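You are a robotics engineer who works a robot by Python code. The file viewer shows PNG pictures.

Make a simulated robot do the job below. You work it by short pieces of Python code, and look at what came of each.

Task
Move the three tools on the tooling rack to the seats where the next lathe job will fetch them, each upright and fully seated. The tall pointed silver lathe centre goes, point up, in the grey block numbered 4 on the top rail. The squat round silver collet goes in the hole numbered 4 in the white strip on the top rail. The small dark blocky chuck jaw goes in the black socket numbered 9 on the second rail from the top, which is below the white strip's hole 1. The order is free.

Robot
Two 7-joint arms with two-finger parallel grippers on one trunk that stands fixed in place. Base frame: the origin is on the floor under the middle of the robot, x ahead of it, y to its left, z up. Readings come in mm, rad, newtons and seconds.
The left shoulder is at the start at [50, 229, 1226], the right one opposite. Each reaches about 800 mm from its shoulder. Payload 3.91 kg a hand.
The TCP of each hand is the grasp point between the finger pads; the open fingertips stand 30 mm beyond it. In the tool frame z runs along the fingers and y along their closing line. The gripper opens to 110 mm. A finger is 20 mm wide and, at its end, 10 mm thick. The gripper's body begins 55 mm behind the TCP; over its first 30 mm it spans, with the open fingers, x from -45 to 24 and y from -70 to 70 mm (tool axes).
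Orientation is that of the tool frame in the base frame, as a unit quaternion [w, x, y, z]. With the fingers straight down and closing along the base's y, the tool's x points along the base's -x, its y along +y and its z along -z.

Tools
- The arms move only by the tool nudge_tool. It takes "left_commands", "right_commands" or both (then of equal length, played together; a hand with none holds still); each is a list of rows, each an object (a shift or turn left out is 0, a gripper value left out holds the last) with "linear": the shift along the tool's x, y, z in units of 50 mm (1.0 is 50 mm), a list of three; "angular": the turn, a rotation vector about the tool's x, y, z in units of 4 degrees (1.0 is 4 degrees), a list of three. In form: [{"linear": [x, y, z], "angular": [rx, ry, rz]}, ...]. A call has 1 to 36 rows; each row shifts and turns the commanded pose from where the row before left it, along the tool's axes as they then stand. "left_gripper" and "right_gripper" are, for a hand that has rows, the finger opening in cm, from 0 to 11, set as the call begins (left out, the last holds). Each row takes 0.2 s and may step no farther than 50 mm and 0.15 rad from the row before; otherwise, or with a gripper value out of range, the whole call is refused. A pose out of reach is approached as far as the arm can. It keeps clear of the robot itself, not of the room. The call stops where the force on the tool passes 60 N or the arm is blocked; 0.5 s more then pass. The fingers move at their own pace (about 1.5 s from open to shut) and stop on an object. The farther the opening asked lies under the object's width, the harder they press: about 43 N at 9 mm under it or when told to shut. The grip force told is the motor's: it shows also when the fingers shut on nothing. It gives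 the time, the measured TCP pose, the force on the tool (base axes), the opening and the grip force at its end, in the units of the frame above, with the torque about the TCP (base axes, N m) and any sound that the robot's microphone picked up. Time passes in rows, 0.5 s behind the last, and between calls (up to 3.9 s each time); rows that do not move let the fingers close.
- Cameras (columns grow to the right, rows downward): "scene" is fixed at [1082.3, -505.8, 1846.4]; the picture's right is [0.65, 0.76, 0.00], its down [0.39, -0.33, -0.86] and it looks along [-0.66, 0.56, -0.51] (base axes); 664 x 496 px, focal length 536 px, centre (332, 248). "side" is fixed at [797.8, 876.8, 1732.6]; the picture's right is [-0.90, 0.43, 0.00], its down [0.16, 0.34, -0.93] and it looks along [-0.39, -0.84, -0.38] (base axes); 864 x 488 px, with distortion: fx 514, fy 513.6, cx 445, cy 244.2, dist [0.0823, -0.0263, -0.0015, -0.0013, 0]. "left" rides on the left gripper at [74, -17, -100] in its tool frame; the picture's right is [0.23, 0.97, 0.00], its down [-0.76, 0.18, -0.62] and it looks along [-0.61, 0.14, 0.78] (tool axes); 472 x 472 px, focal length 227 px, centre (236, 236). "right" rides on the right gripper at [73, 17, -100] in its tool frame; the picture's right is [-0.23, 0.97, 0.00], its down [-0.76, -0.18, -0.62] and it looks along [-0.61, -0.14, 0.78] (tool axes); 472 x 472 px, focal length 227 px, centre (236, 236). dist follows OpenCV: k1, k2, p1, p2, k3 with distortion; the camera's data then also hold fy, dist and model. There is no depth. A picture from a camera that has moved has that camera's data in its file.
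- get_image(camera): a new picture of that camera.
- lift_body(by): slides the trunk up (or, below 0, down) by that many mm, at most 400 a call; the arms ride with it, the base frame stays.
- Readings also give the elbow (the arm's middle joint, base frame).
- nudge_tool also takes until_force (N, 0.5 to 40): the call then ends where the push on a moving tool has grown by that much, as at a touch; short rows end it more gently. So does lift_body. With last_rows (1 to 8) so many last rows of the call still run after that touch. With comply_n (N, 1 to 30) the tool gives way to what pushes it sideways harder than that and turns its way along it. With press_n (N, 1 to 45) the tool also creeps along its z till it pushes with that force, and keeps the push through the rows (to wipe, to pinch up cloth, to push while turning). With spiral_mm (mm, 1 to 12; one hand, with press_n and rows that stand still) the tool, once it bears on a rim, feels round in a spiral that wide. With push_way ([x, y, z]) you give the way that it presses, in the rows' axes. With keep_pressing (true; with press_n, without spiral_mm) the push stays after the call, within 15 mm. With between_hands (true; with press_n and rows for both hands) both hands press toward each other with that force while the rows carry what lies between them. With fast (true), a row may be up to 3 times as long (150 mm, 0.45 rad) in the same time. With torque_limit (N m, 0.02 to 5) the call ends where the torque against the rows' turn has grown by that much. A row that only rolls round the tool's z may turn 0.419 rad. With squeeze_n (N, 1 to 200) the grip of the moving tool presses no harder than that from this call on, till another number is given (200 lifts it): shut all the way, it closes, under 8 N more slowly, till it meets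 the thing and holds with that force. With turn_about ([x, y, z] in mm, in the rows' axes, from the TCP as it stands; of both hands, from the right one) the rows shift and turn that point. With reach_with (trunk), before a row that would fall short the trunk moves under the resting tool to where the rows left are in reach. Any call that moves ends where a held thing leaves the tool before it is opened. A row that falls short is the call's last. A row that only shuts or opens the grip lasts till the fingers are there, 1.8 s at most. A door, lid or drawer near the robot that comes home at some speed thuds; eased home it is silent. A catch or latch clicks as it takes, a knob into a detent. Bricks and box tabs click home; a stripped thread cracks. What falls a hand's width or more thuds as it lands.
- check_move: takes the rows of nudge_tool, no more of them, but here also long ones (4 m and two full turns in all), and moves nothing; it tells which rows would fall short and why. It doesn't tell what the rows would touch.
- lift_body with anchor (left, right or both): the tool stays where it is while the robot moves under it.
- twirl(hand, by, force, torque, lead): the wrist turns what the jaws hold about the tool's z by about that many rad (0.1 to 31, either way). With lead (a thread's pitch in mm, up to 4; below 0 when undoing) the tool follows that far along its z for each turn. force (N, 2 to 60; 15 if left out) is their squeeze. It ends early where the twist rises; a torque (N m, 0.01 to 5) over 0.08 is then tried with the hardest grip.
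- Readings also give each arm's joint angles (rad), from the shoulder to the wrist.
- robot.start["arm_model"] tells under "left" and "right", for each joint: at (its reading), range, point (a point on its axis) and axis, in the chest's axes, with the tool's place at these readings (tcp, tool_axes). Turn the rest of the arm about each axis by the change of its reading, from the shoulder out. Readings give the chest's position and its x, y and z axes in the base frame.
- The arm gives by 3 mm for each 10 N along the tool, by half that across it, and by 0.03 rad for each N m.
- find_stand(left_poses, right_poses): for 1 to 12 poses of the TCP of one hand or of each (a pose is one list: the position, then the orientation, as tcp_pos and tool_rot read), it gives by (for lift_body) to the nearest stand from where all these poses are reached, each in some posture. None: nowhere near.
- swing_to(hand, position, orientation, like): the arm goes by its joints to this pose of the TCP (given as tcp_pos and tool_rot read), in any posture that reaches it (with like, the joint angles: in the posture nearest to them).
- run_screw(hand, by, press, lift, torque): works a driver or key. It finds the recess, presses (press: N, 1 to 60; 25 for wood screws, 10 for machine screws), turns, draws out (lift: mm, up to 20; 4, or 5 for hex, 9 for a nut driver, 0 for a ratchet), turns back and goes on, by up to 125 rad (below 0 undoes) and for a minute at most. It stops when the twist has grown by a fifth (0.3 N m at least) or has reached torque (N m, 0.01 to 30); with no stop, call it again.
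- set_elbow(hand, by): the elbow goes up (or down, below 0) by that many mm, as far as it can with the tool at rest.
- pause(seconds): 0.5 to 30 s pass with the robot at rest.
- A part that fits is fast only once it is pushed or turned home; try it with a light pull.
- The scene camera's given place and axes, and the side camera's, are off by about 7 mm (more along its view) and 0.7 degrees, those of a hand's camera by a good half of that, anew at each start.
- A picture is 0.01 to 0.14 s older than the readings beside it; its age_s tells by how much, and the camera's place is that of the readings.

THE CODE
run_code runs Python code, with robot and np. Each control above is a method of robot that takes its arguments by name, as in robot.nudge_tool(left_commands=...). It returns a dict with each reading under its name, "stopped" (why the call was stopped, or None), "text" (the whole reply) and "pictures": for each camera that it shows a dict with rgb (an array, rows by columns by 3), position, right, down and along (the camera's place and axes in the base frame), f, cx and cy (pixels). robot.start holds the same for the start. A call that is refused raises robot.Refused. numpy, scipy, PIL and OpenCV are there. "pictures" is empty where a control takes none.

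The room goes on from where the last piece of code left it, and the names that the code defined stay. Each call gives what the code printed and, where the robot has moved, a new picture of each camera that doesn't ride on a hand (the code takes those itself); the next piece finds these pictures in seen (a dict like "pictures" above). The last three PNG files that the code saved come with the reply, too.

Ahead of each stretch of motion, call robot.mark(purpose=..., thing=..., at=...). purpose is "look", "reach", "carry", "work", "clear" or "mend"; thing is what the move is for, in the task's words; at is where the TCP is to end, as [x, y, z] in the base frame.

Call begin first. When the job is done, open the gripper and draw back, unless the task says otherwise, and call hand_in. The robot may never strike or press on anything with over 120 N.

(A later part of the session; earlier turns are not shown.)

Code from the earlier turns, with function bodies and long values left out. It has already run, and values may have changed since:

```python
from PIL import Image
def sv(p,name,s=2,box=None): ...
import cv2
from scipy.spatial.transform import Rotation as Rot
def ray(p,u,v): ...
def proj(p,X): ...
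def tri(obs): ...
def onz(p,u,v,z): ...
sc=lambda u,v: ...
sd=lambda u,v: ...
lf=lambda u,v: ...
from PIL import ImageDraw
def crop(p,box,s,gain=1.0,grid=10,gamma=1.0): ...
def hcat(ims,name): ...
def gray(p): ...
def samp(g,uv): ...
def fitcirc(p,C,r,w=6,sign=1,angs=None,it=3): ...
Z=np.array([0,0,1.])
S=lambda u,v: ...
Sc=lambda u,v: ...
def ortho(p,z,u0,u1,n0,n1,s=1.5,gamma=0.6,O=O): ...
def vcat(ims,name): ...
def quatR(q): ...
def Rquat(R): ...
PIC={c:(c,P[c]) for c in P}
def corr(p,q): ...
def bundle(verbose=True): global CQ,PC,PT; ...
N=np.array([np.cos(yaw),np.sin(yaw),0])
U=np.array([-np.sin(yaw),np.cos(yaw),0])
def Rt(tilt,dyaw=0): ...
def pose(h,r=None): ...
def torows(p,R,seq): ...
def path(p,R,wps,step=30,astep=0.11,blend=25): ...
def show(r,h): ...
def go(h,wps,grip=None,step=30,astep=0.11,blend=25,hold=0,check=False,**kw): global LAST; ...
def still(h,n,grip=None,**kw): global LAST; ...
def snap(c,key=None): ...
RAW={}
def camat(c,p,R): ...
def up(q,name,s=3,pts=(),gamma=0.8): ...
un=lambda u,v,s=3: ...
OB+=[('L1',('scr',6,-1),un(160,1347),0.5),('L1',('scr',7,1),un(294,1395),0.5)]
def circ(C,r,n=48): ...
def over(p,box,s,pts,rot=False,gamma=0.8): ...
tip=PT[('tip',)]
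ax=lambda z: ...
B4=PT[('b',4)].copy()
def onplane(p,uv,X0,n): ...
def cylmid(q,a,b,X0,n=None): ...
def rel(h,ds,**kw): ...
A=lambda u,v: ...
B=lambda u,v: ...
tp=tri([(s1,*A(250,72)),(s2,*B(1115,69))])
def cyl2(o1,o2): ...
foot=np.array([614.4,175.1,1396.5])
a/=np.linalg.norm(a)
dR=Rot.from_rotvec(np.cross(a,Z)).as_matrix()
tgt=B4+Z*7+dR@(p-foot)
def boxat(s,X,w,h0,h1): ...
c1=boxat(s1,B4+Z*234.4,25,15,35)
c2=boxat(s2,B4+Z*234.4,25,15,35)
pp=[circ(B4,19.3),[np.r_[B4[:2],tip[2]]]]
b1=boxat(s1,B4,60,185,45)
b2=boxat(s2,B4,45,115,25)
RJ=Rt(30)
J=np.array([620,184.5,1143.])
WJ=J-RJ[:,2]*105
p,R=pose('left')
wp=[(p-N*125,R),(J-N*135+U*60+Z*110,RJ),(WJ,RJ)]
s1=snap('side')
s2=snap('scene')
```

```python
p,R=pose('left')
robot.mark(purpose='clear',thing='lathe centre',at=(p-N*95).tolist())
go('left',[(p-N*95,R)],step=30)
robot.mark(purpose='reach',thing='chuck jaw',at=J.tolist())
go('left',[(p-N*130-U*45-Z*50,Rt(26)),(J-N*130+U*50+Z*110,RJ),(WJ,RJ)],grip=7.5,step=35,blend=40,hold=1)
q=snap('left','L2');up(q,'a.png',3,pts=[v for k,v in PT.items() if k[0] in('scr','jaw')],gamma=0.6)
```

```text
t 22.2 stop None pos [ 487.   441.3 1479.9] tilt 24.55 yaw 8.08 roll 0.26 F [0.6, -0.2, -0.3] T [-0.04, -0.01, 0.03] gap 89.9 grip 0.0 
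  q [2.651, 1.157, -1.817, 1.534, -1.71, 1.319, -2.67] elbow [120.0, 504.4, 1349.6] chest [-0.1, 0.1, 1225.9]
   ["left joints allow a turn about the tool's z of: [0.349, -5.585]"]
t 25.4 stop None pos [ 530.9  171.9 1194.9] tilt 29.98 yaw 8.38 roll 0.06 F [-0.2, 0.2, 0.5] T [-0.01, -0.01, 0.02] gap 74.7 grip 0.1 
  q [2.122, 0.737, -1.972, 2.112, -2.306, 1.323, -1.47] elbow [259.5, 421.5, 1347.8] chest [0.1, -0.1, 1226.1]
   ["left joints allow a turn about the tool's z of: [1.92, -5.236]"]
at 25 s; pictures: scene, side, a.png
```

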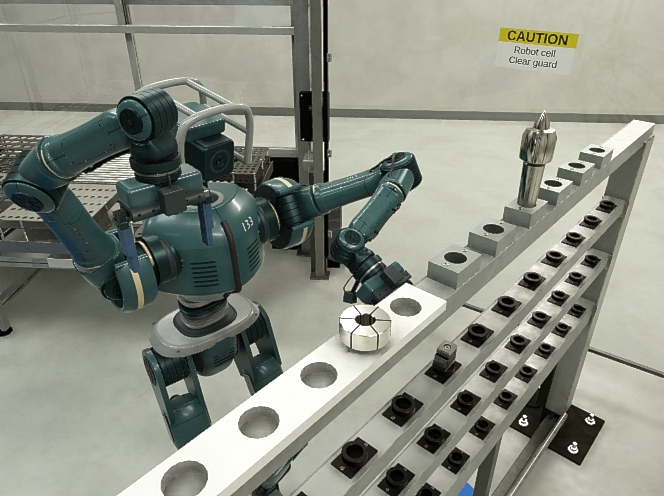

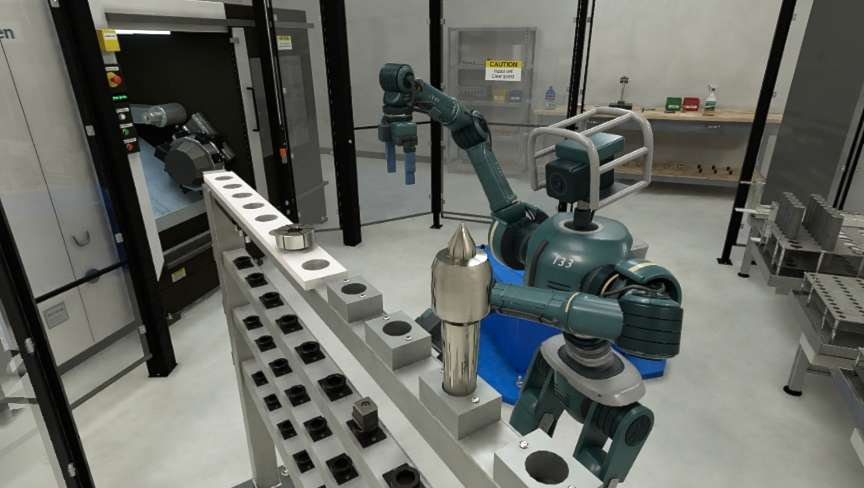

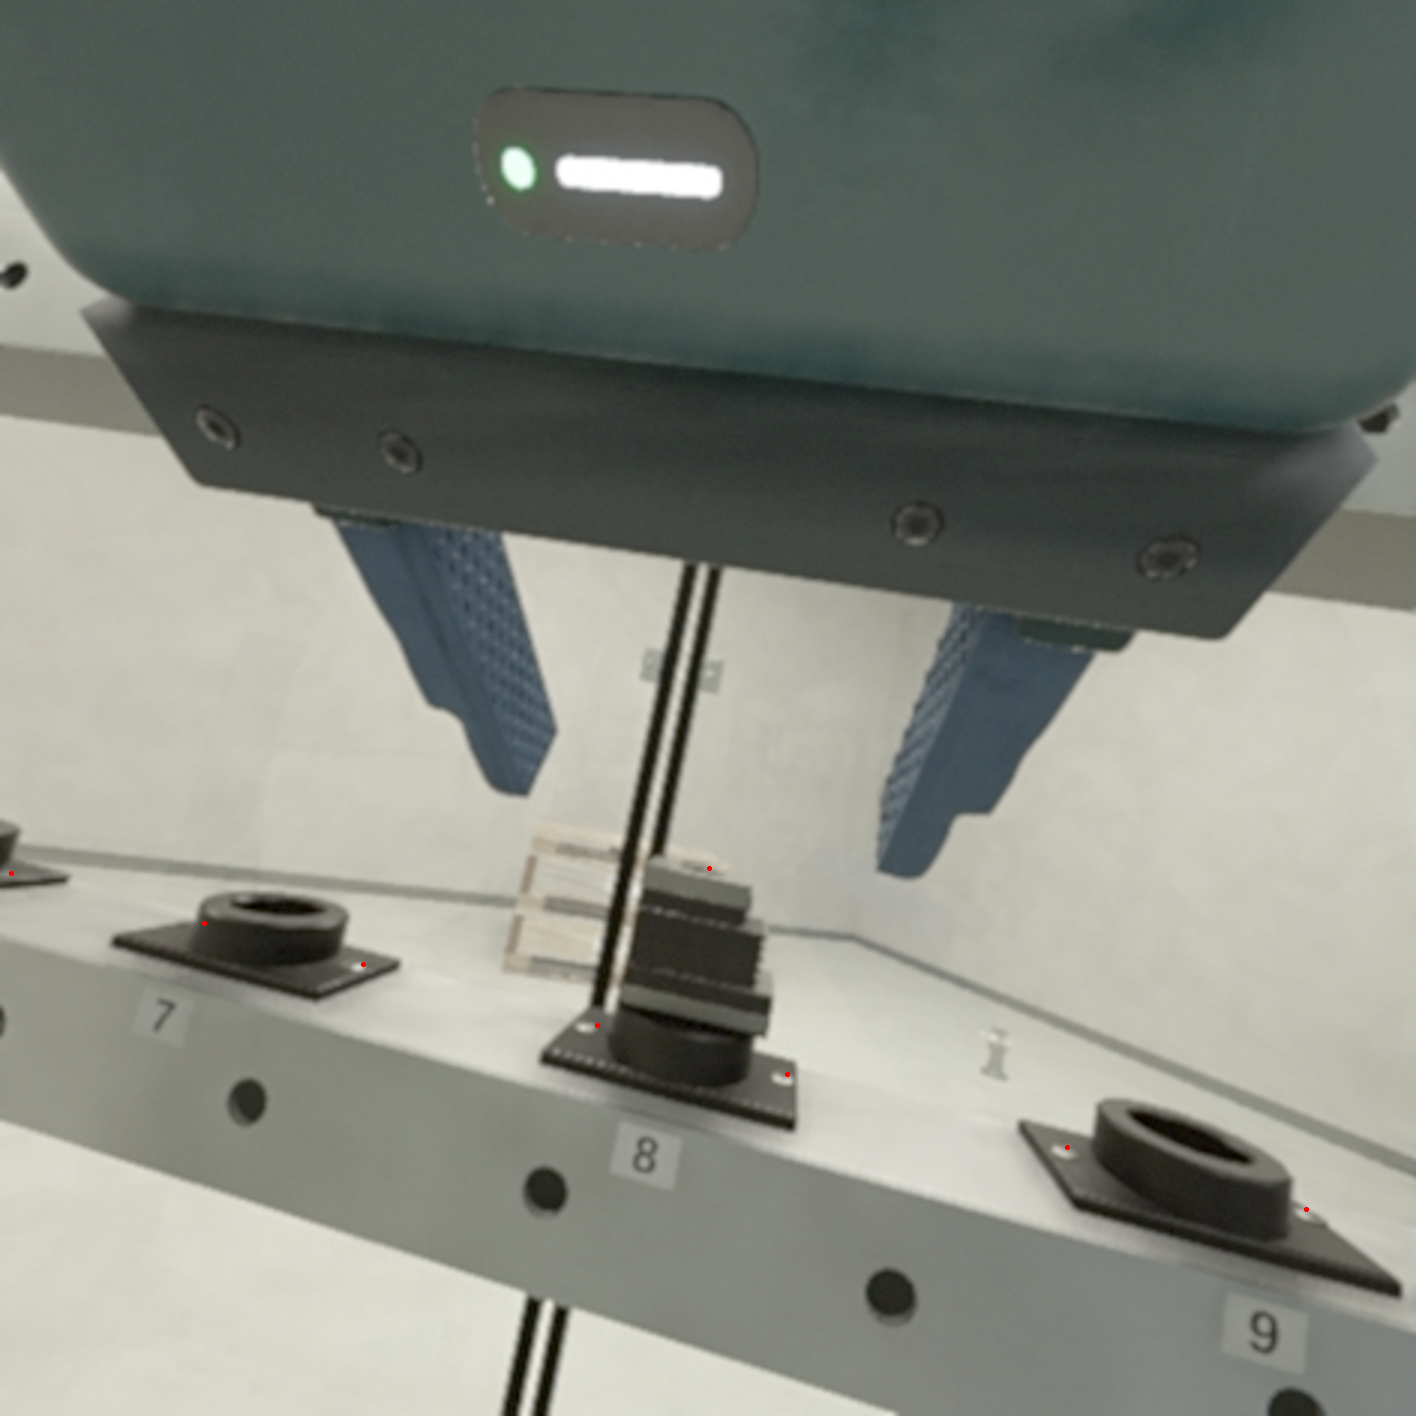

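```python
PIC['L2']=RAW['L2']
OB+=[('L2',('scr',8,1),un(587,1027),0.4),('L2',('scr',8,-1),un(783,1077),0.4),('L2',('scr',9,1),un(1064,1151),0.4),('L2',('scr',9,-1),un(1307,1212),0.5),('L2',('scr',7,-1),un(359,966),0.5)]
bundle(False);q=PC['L2'];print(CQ)
S8=(PT[('scr',8,1)]+PT[('scr',8,-1)])/2;S9=(PT[('scr',9,1)]+PT[('scr',9,-1)])/2;print(S8,S9,S9-S8,PT[('jaw',)])
def front(p,C,n,w,z0,z1,s=10,gamma=0.55):
    uu=np.arange(w,-w,-1/s)-0.5/s;zz=np.arange(z1,z0,-1/s)-0.5/s
    X=np.r_[C[:2],0]+N*n+uu[None,:,None]*U+zz[:,None,None]*Z
    uv=proj(p,X)
    a=cv2.remap(np.asarray(p['rgb']).astype(np.uint8),(uv[...,0]-0.5).astype(np.float32),(uv[...,1]-0.5).astype(np.float32),cv2.INTER_CUBIC)
    im=Image.fromarray((255*(a/255.)**gamma).astype(np.uint8));d=ImageDraw.Draw(im)
    for u in range(-w+5,w,5):
        for z in range(z0+5,z1,5): d.point([((w-u)*s,(z1-z)*s),((w-u)*s+1,(z1-z)*s),((w-u)*s,(z1-z)*s+1)],fill='red')
        d.text(((w-u)*s-5,0),str(u),fill='red')
    for z in range(z0+5,z1,5):d.text((0,(z1-z)*s-5),str(z),fill='red')
    return im
hcat([front(q,S8,-14,45,1095,1175)],'a.png')
for f in [('scr',8,1),('scr',8,-1),('scr',9,1),('scr',9,-1)]:print(f,[(k,(proj(PC[k],PT[f])-uv).round(1).tolist()) for k,ff,uv,_ in OB if ff==f])
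p,R=pose('left')
for uv in [(528,797),(557,730),(877,870),(880,797)]:
    print(R.T@(onplane(q,un(*uv),p+R[:,2]*30,R[:,2])-p))
print('rail underside',onplane(q,un(30,348),S8-N*30,N),onplane(q,un(30,419),S8+N*30,N))
```

```text
{'scene': array([ -1.73, -10.72,  -1.78,  -0.  ,   0.  ,  -0.  ]), 'side': array([ 1.71, -1.92, -4.96, -0.  ,  0.  ,  0.01]), 'left': array([-0.26, -0.3 , -4.38, -0.  , -0.  , -0.  ]), 'right': array([-0.47,  1.15, -1.13, -0.  ,  0.  , -0.  ])}
[ 619.84  184.93 1105.91] [ 639.47   47.02 1105.97] [  19.63 -137.91    0.06] [ 618.82  189.18 1159.35]
('scr', 8, 1) [('side', [0.5, 0.0]), ('left', [0.7, 0.3]), ('L2', [-0.3, 0.1])]
('scr', 8, -1) [('scene', [-0.1, 0.1]), ('left', [-0.4, 0.2]), ('right', [0.4, -0.1]), ('L2', [-0.0, 0.0])]
('scr', 9, 1) [('side', [0.1, 0.0]), ('left', [0.2, 0.0]), ('right', [-0.4, 0.1]), ('L2', [-0.0, 0.2])]
('scr', 9, -1) [('scene', [0.1, 0.3]), ('L2', [0.1, -0.3])]
[ 7.95 39.45 30.  ]
[-11.14  39.93  30.  ]
[  7.72 -37.97  30.  ]
[-10.16 -37.24  30.  ]
rail underside [ 551.74  447.56 1287.34] [ 599.83  534.59 1287.81]
at 25 s; pictures: a.png
```

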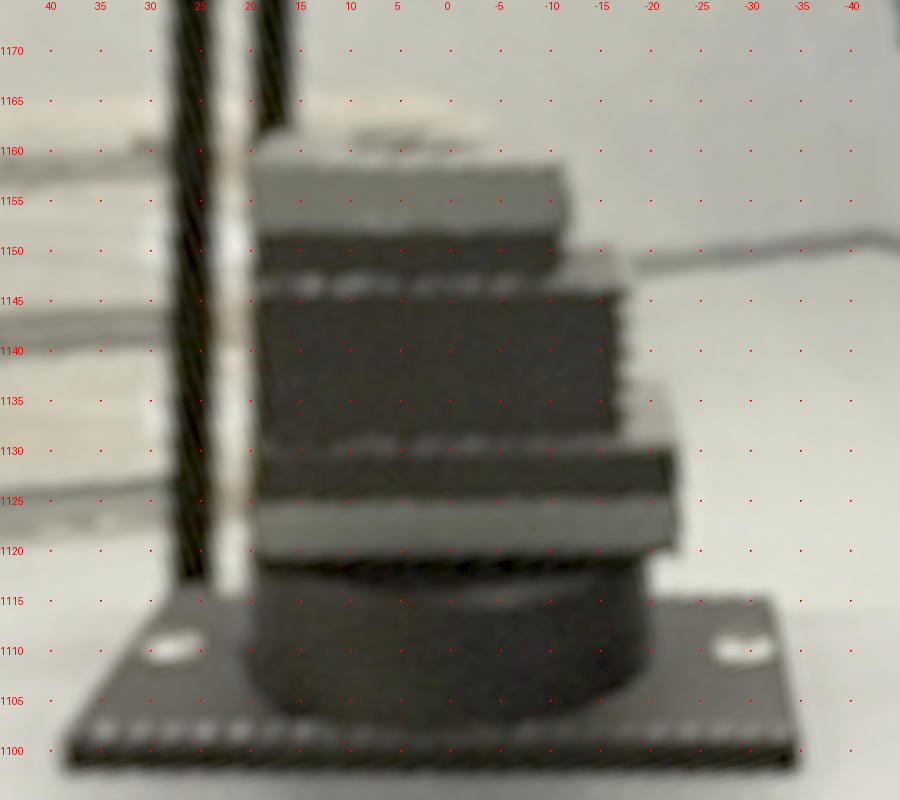

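```python
RJ=Rt(30,2.3);J=np.r_[S8[:2],1157.5]-N*12+U*0.2
robot.mark(purpose='reach',thing='chuck jaw',at=J.tolist())
go('left',[(J,RJ)],step=20,hold=1)
q=snap('left','L3');p,R=pose('left')
up(q,'a.png',2,gamma=0.6)
hcat([front(q,S8,0,55,1095,1185,8)],'b.png')
s1=snap('side');s2=snap('scene')
hcat([crop(s1,(320,365,420,460),7,gamma=0.6),crop(s2,(405,305,485,395),7,gamma=0.6)],'c.png')
```

```text
t 27.0 stop None pos [ 608.9  184.6 1159. ] tilt 30.27 yaw 10.29 roll 0.18 F [0.7, 0.0, 0.0] T [-0.02, 0.0, 0.0] gap 74.7 grip 0.0 
  q [1.983, 0.653, -2.005, 1.826, -2.389, 1.175, -1.515] elbow [291.3, 405.2, 1320.4] chest [0.1, 0.1, 1226.1]
   ["left joints allow a turn about the tool's z of: [1.745, -5.061]"]
at 27 s; pictures: scene, side, a.png, b.png, c.png
```

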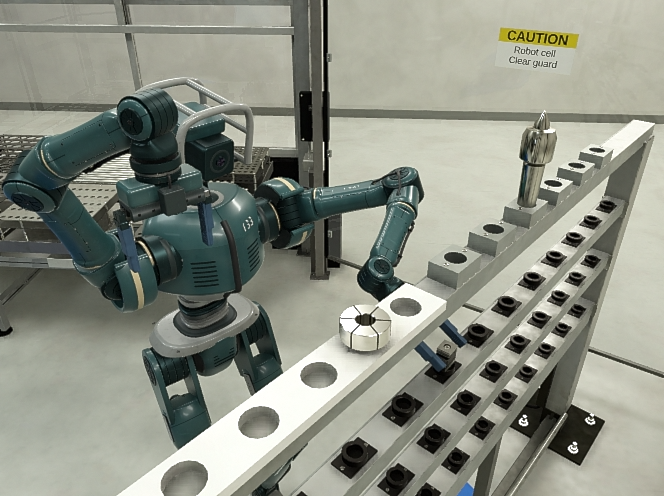

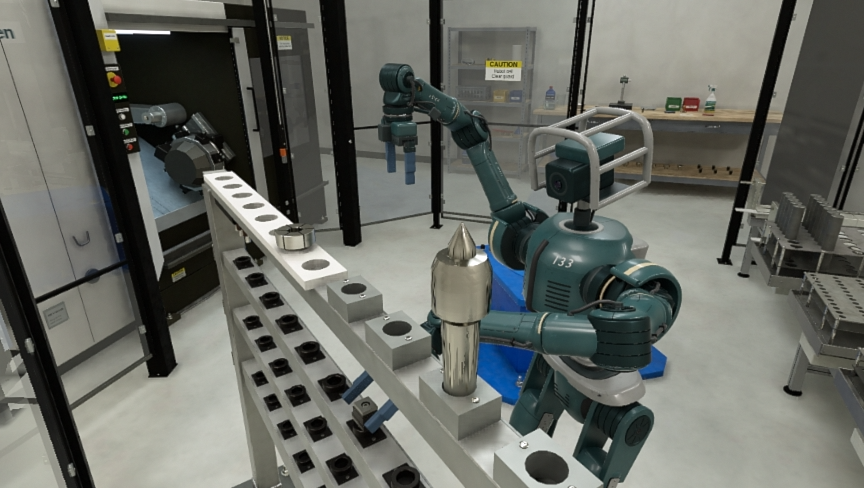

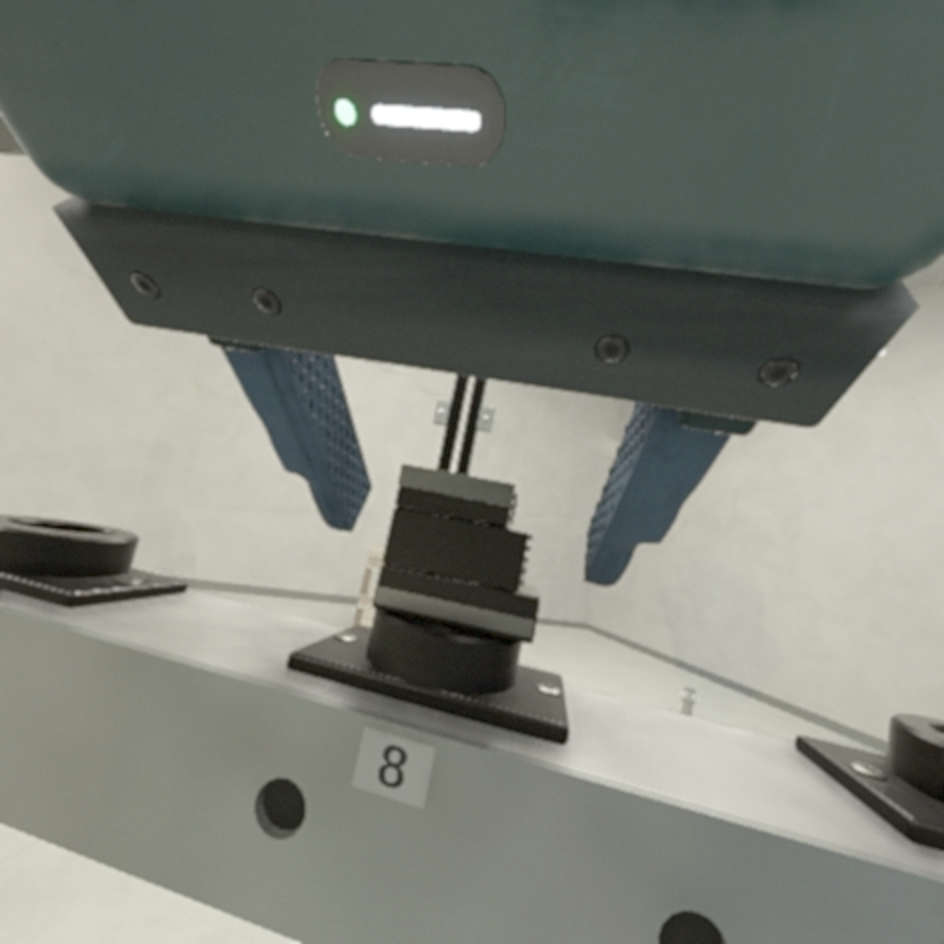

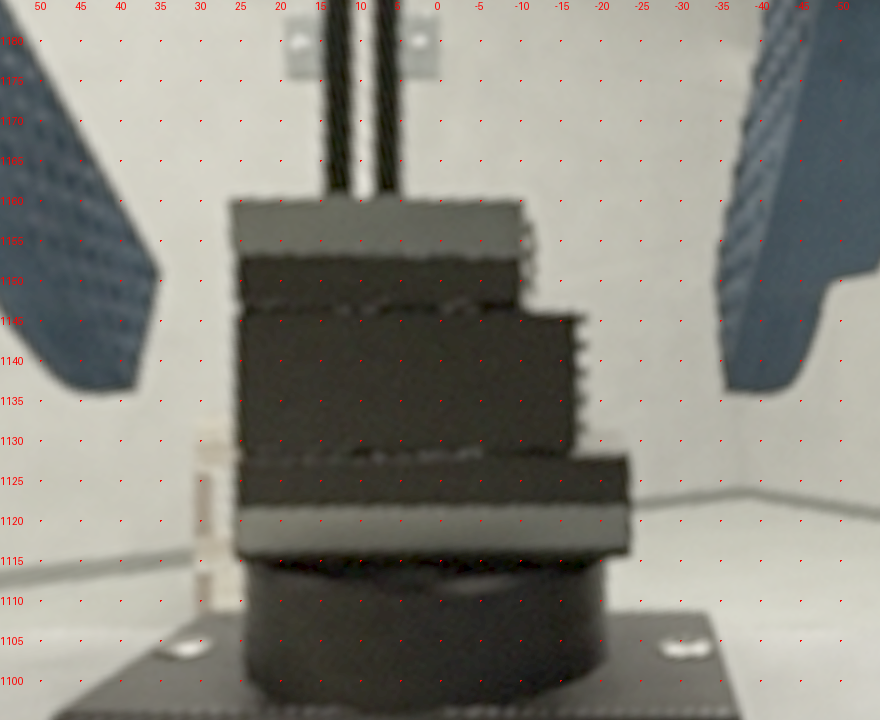

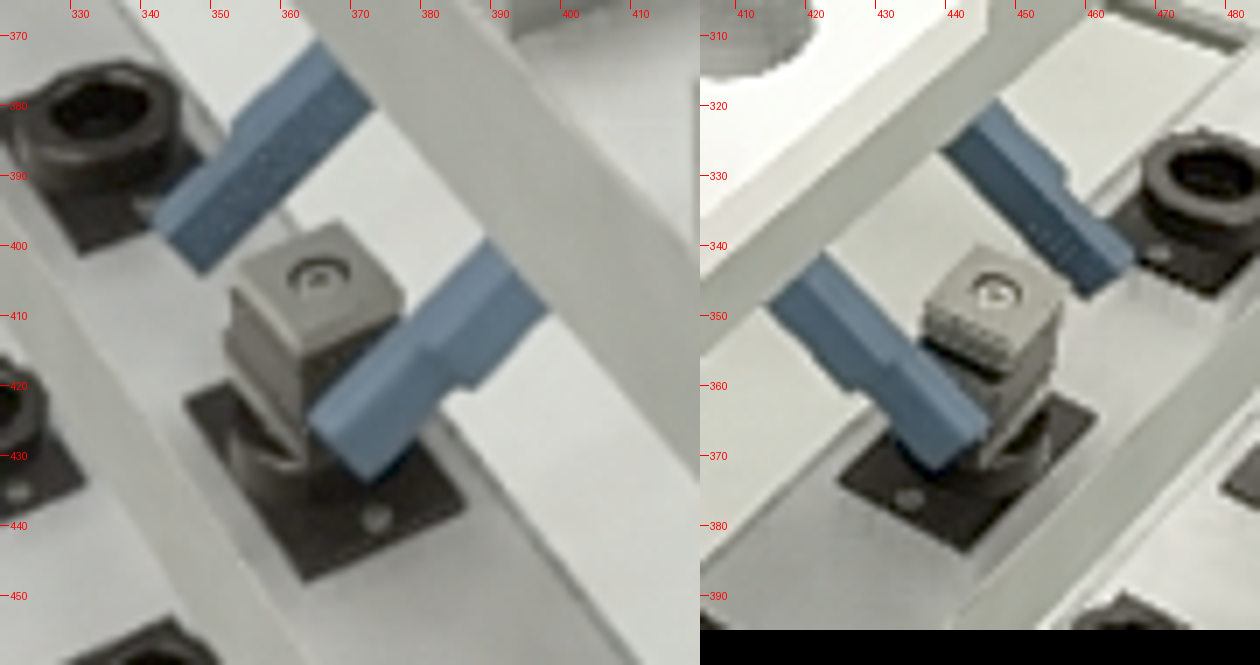

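```python
p,R=pose('left');d=R.T@(-0.8*U-2.8*Z)/50
LAST=robot.nudge_tool(left_commands=[{'linear':d.tolist()}]+[{'linear':[0,0,0]}]*5,left_gripper=0);show(LAST,'left');GJ=LAST
q=snap('left');qJ=q
hcat([front(q,S8,-14,55,1095,1185,8)],'b.png')
s1=snap('side');s2=snap('scene')
hcat([crop(s1,(320,365,420,460),7,gamma=0.6),crop(s2,(405,305,485,395),7,gamma=0.6)],'c.png')
```

```text
t 28.3 stop None pos [ 608.2  185.3 1156.9] tilt 30.05 yaw 10.31 roll -0.26 F [-0.4, -0.5, 0.8] T [-0.01, -0.02, -0.01] gap 37.5 grip 42.3 
  q [1.976, 0.653, -2.005, 1.831, -2.4, 1.175, -1.501] elbow [290.4, 400.8, 1319.1] chest [0.2, 0.1, 1226.0]
   ["left joints allow a turn about the tool's z of: [1.745, -5.061]"]
at 28 s; pictures: scene, side, b.png, c.png
```

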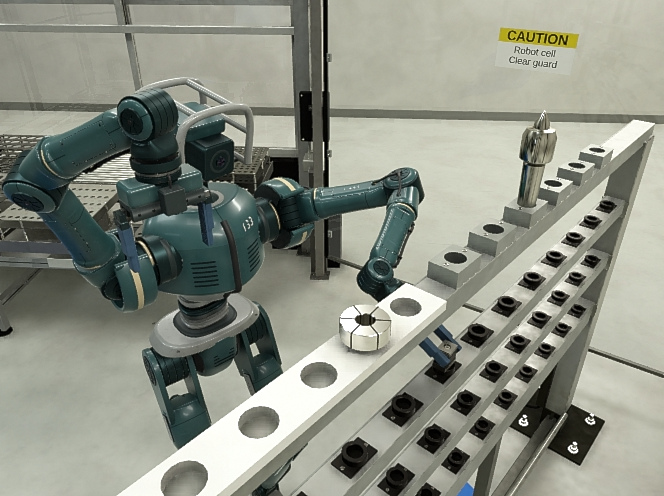

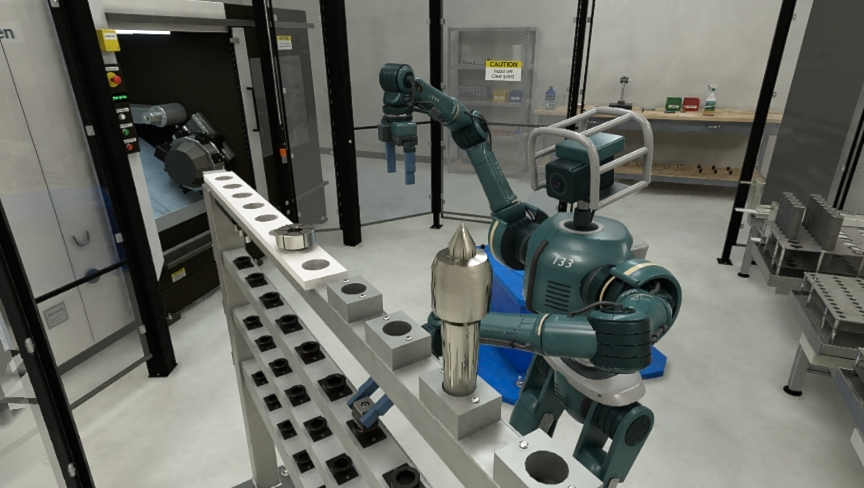

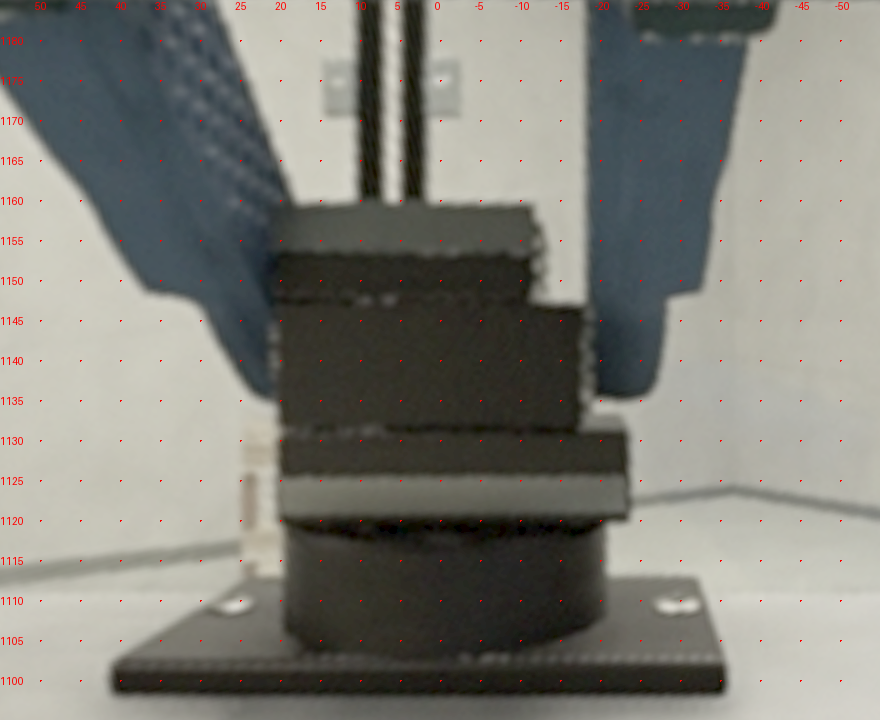

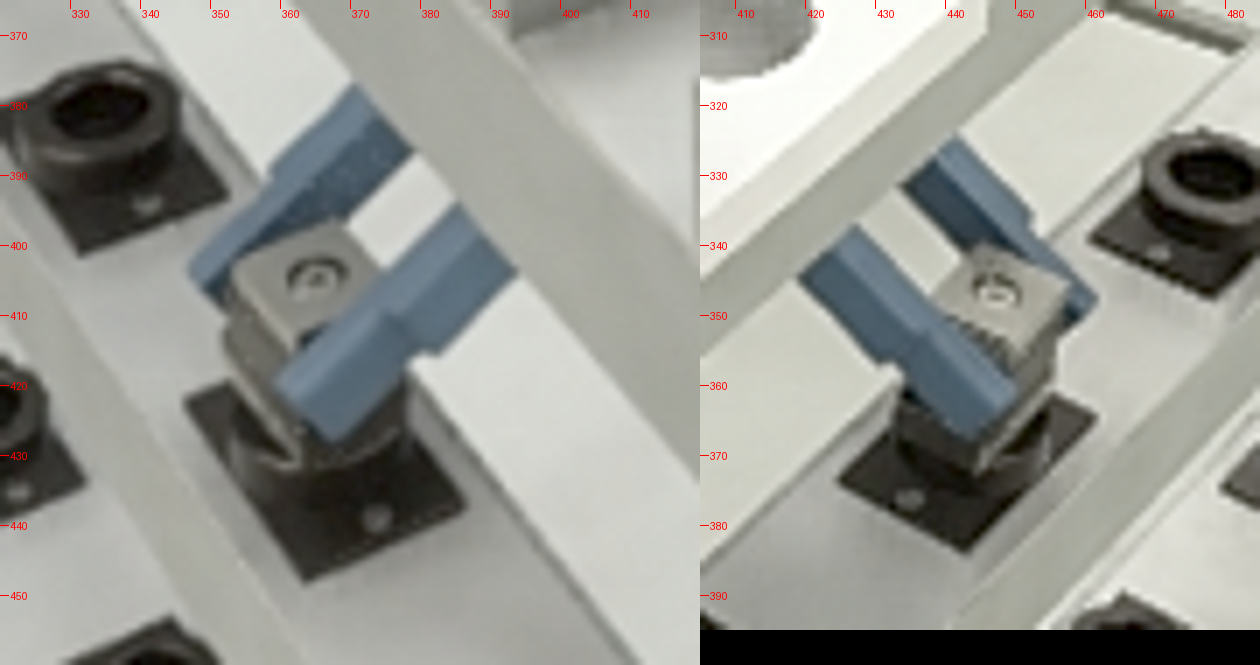

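```python
pJ=pose('left')[0]
robot.mark(purpose='carry',thing='chuck jaw',at=(pJ+S9-S8).tolist())
rel('left',[[0,0,30]],step=9,hold=1)
q=snap('left');qJ2=q
hcat([front(q,S8,0,55,1095,1195,8)],'b.png')
s1=snap('side');s2=snap('scene')
pp=[circ(np.r_[S8[:2],1119],12,24),circ(np.r_[S8[:2],1119],19.7,24),circ(np.r_[S9[:2],1119],12,24),circ(np.r_[S9[:2],1119],19.7,24)]
hcat([over(s1,(310,360,400,455),9,pp,gamma=0.5),over(s2,(380,320,475,430),8,pp,gamma=0.5)],'c.png')
```

```text
t 29.9 stop None pos [ 609.1  183.5 1187.3] tilt 30.05 yaw 10.31 roll -0.26 F [-0.3, 0.2, -3.6] T [-0.02, 0.06, 0.0] gap 37.5 grip 42.3 
  q [2.026, 0.654, -1.972, 1.813, -2.325, 1.187, -1.567] elbow [282.2, 405.0, 1331.2] chest [0.4, 0.2, 1226.1]
   ["left joints allow a turn about the tool's z of: [1.745, -5.236]"]
at 30 s; pictures: scene, side, b.png, c.png
```

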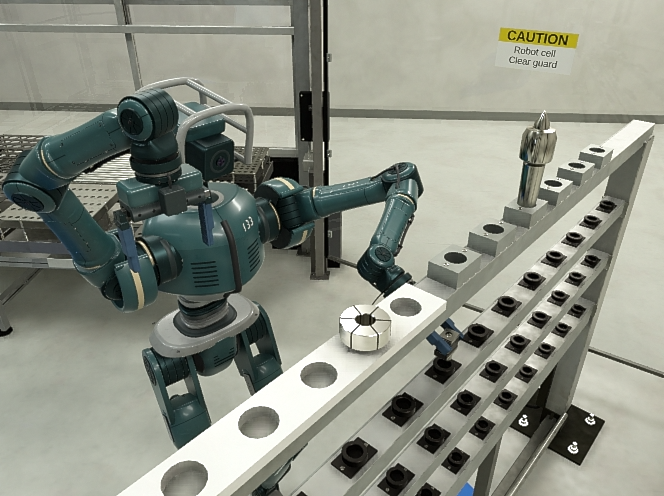

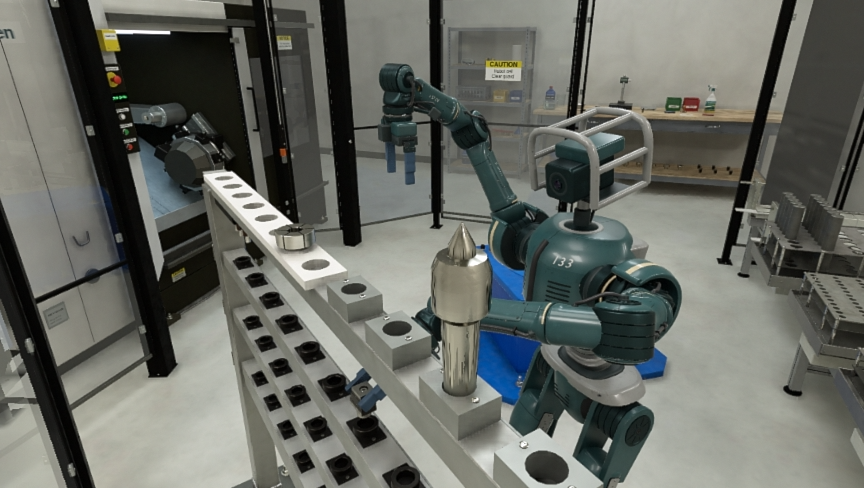

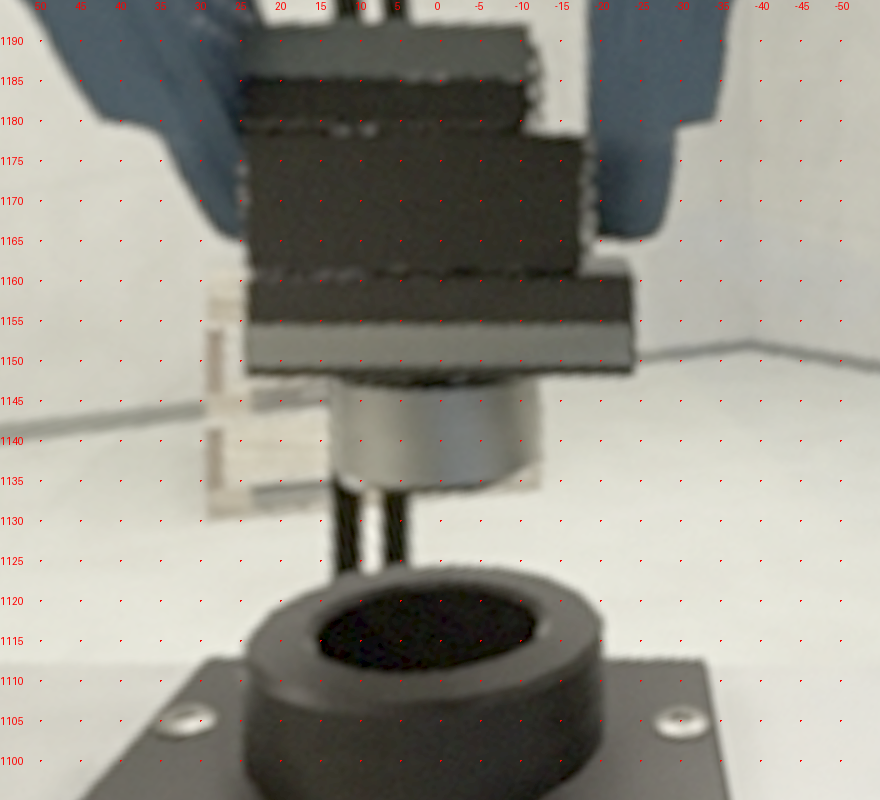

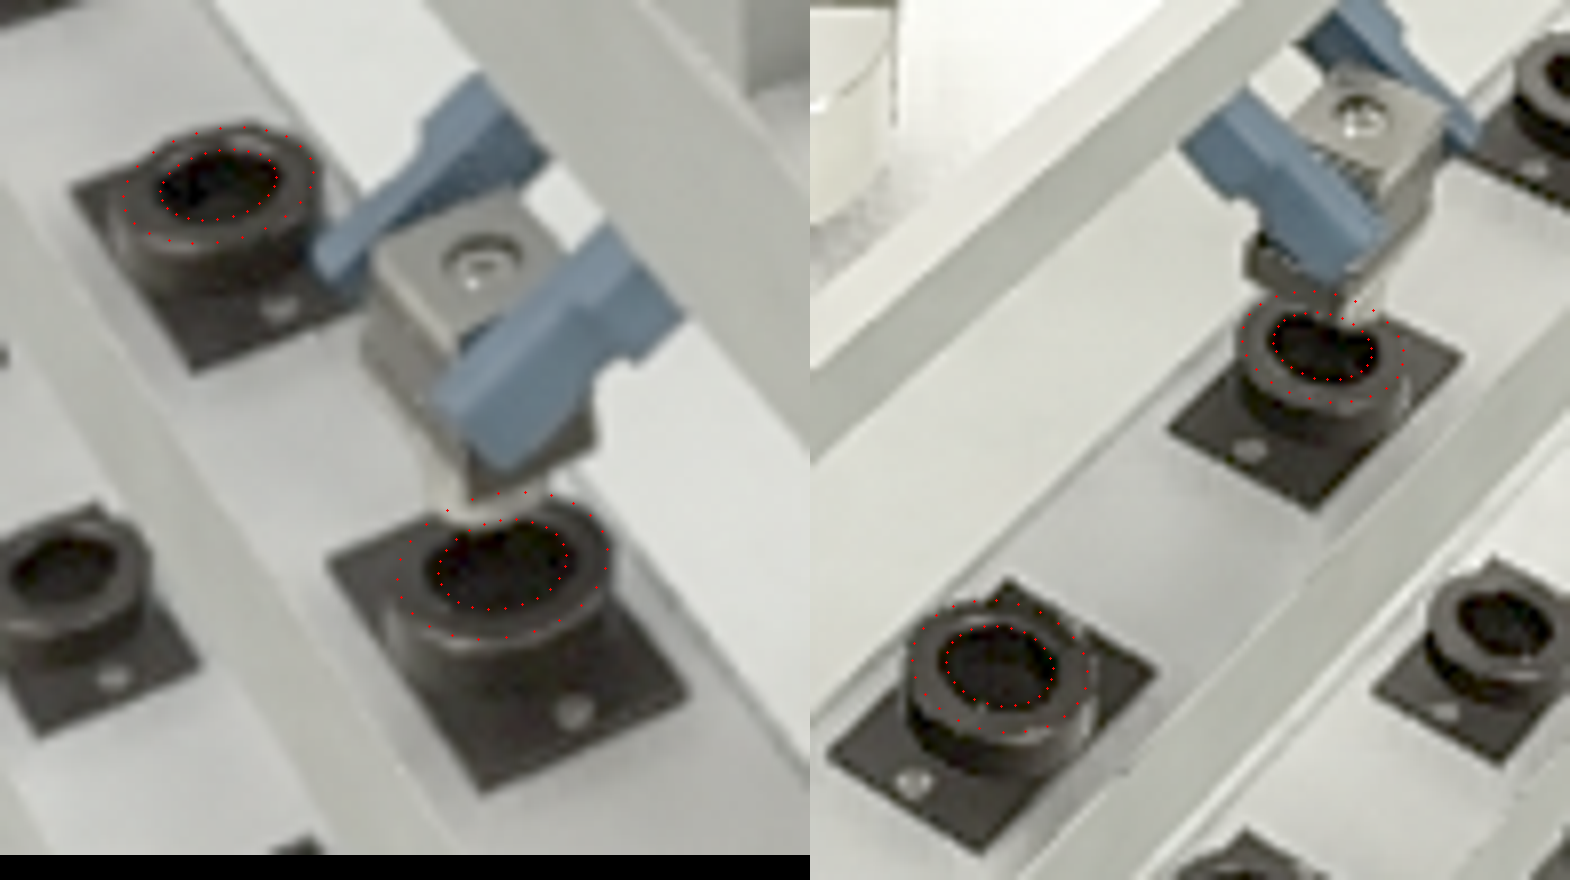

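```python
print([fitcirc(s,np.r_[S9[:2],1117.5],13.5,w=4) for s in (s1,s2)],fitcirc(q,np.r_[S8[:2],1117.5],13.5,w=4))
top8=tri([(s1,310+482/9,360+264/9),(s2,380+(1361-810)/8,320+118/8)]);print('top',top8)
d=S9-S8+U*0.6;d[2]=0
rel('left',[d,d-Z*12],step=20,blend=12,hold=2)
q=snap('left');qJ3=q
hcat([front(q,S9,0,55,1095,1195,8)],'b.png')
s1=snap('side');s2=snap('scene')
pp=[circ(np.r_[S9[:2],1117.5],13.5,24),[top8[0]+d-Z*12]]
hcat([over(s1,(300,340,370,410),11,pp,gamma=0.5),over(s2,(370,355,440,430),11,pp,gamma=0.5)],'c.png')
print(fitcirc(q,np.r_[S9[:2],1117.5],13.5,w=4,angs=np.linspace(1.7,4.9,30)))
```

```text
[(array([ 639.39,   46.24, 1117.5 ]), np.float64(13.231102285586568), np.float64(0.5515706059665784)), (array([ 638.96,   47.37, 1117.5 ]), np.float64(13.545575493014402), np.float64(0.4966140084987764))] (array([ 619.  ,  186.11, 1117.5 ]), np.float64(14.459862387984373), np.float64(0.35007876496473594))
top (array([ 619.87,  187.33, 1189.89]), [0.5, 0.5])
t 32.7 stop None pos [ 627.4   47.2 1173. ] tilt 30.05 yaw 10.31 roll -0.26 F [0.1, 1.1, -3.7] T [0.02, 0.05, 0.01] gap 37.5 grip 42.8 
  q [1.944, 0.234, -1.927, 1.529, -2.272, 1.278, -1.463] elbow [337.5, 281.0, 1328.4] chest [0.4, 0.2, 1225.9]
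   ["left joints allow a turn about the tool's z of: [1.745, -4.887]"]
(array([ 642.79,   49.08, 1117.5 ]), np.float64(14.640912208618722), np.float64(0.26132569648150383))
at 33 s; pictures: scene, side, b.png, c.png
```

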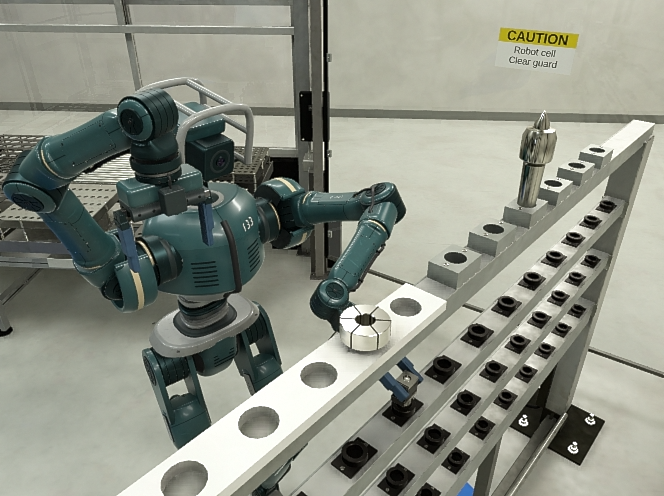

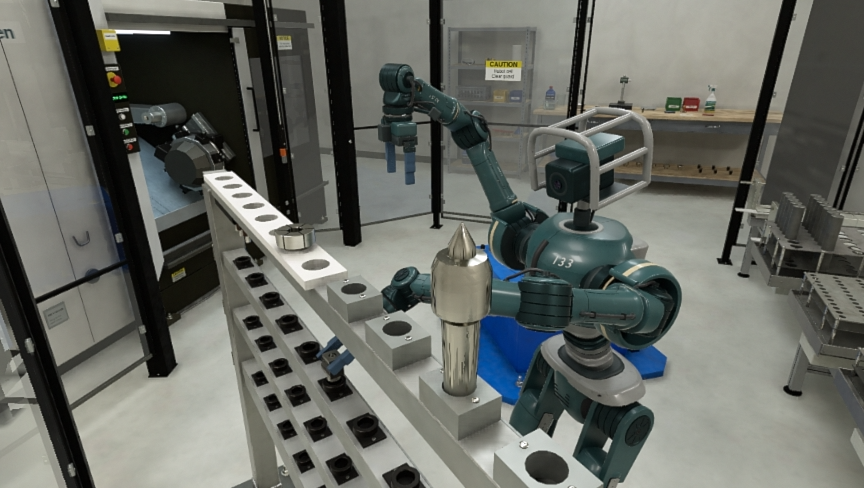

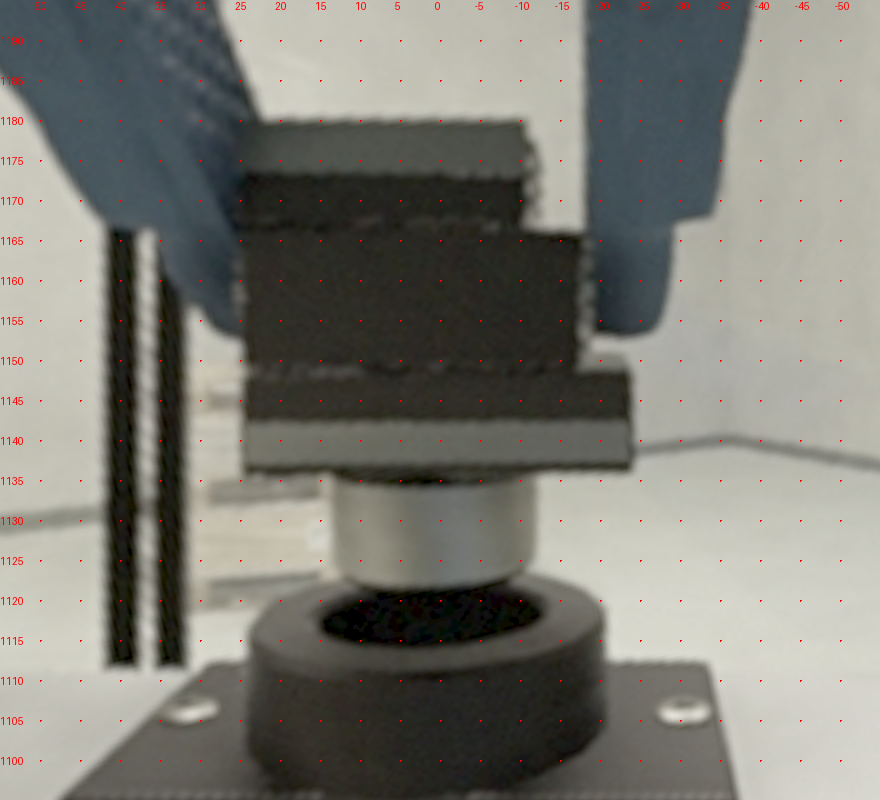

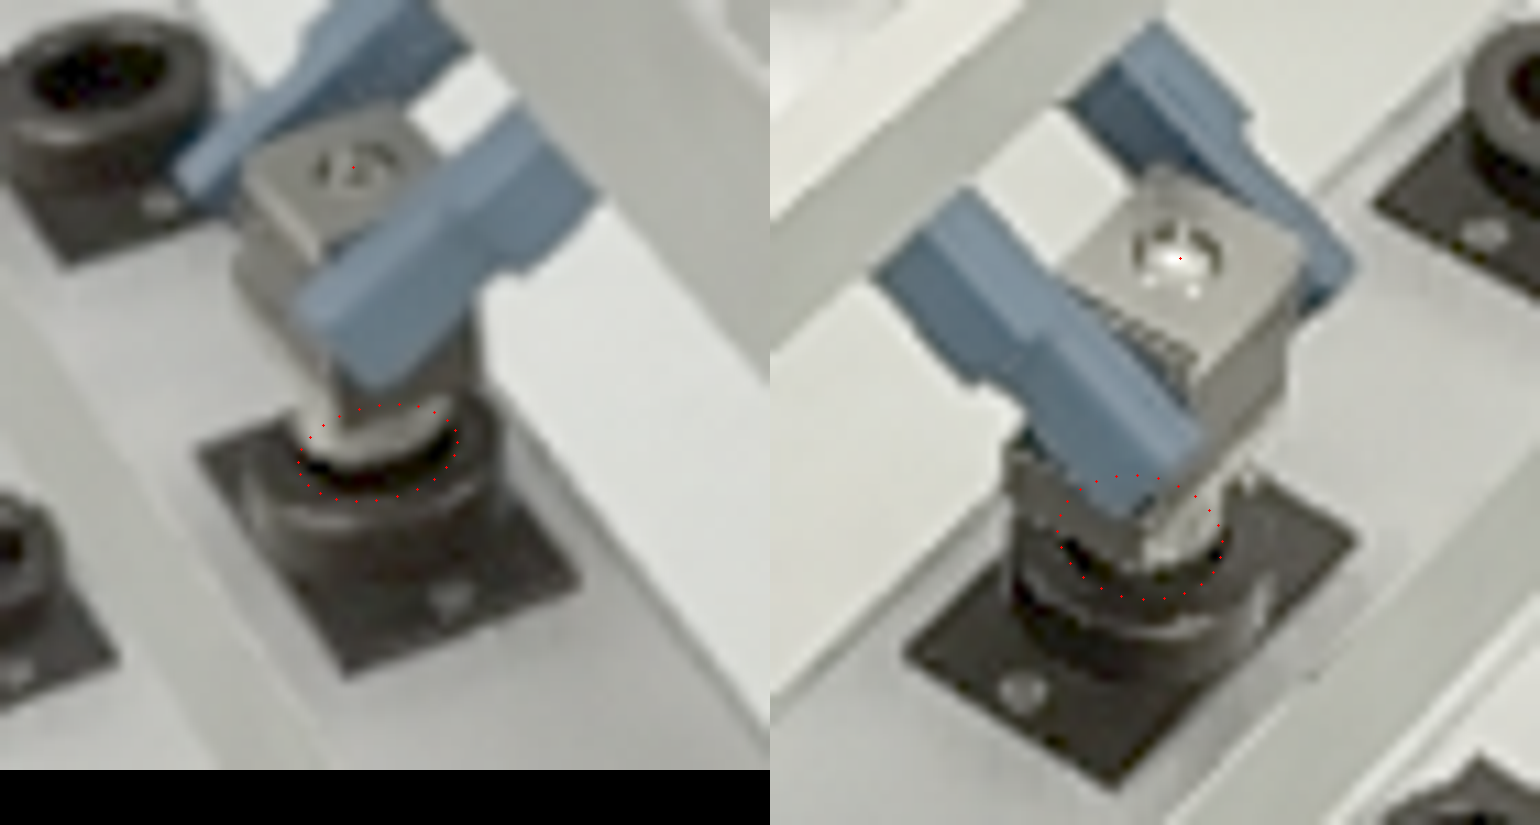

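```python
rel('left',[-N*0.4-Z*4,-N*0.4-Z*21],step=3.5,blend=1,until_force=10,hold=2)
q=snap('left')
hcat([front(qJ,S8,-14,45,1095,1185,8),front(q,S9,-14,45,1095,1185,8)],'b.png')
```

```text
t 34.9 stop None pos [ 626.8   47.1 1156. ] tilt 29.64 yaw 10.16 roll -0.33 F [0.8, -0.7, 4.8] T [-0.04, -0.02, 0.0] gap 37.5 grip 43.1 
  q [1.913, 0.232, -1.946, 1.538, -2.318, 1.269, -1.422] elbow [340.0, 280.6, 1321.0] chest [-0.3, -0.0, 1226.0]
   ["left joints allow a turn about the tool's z of: [1.745, -4.887]"]
at 35 s; pictures: scene, side, b.png
```

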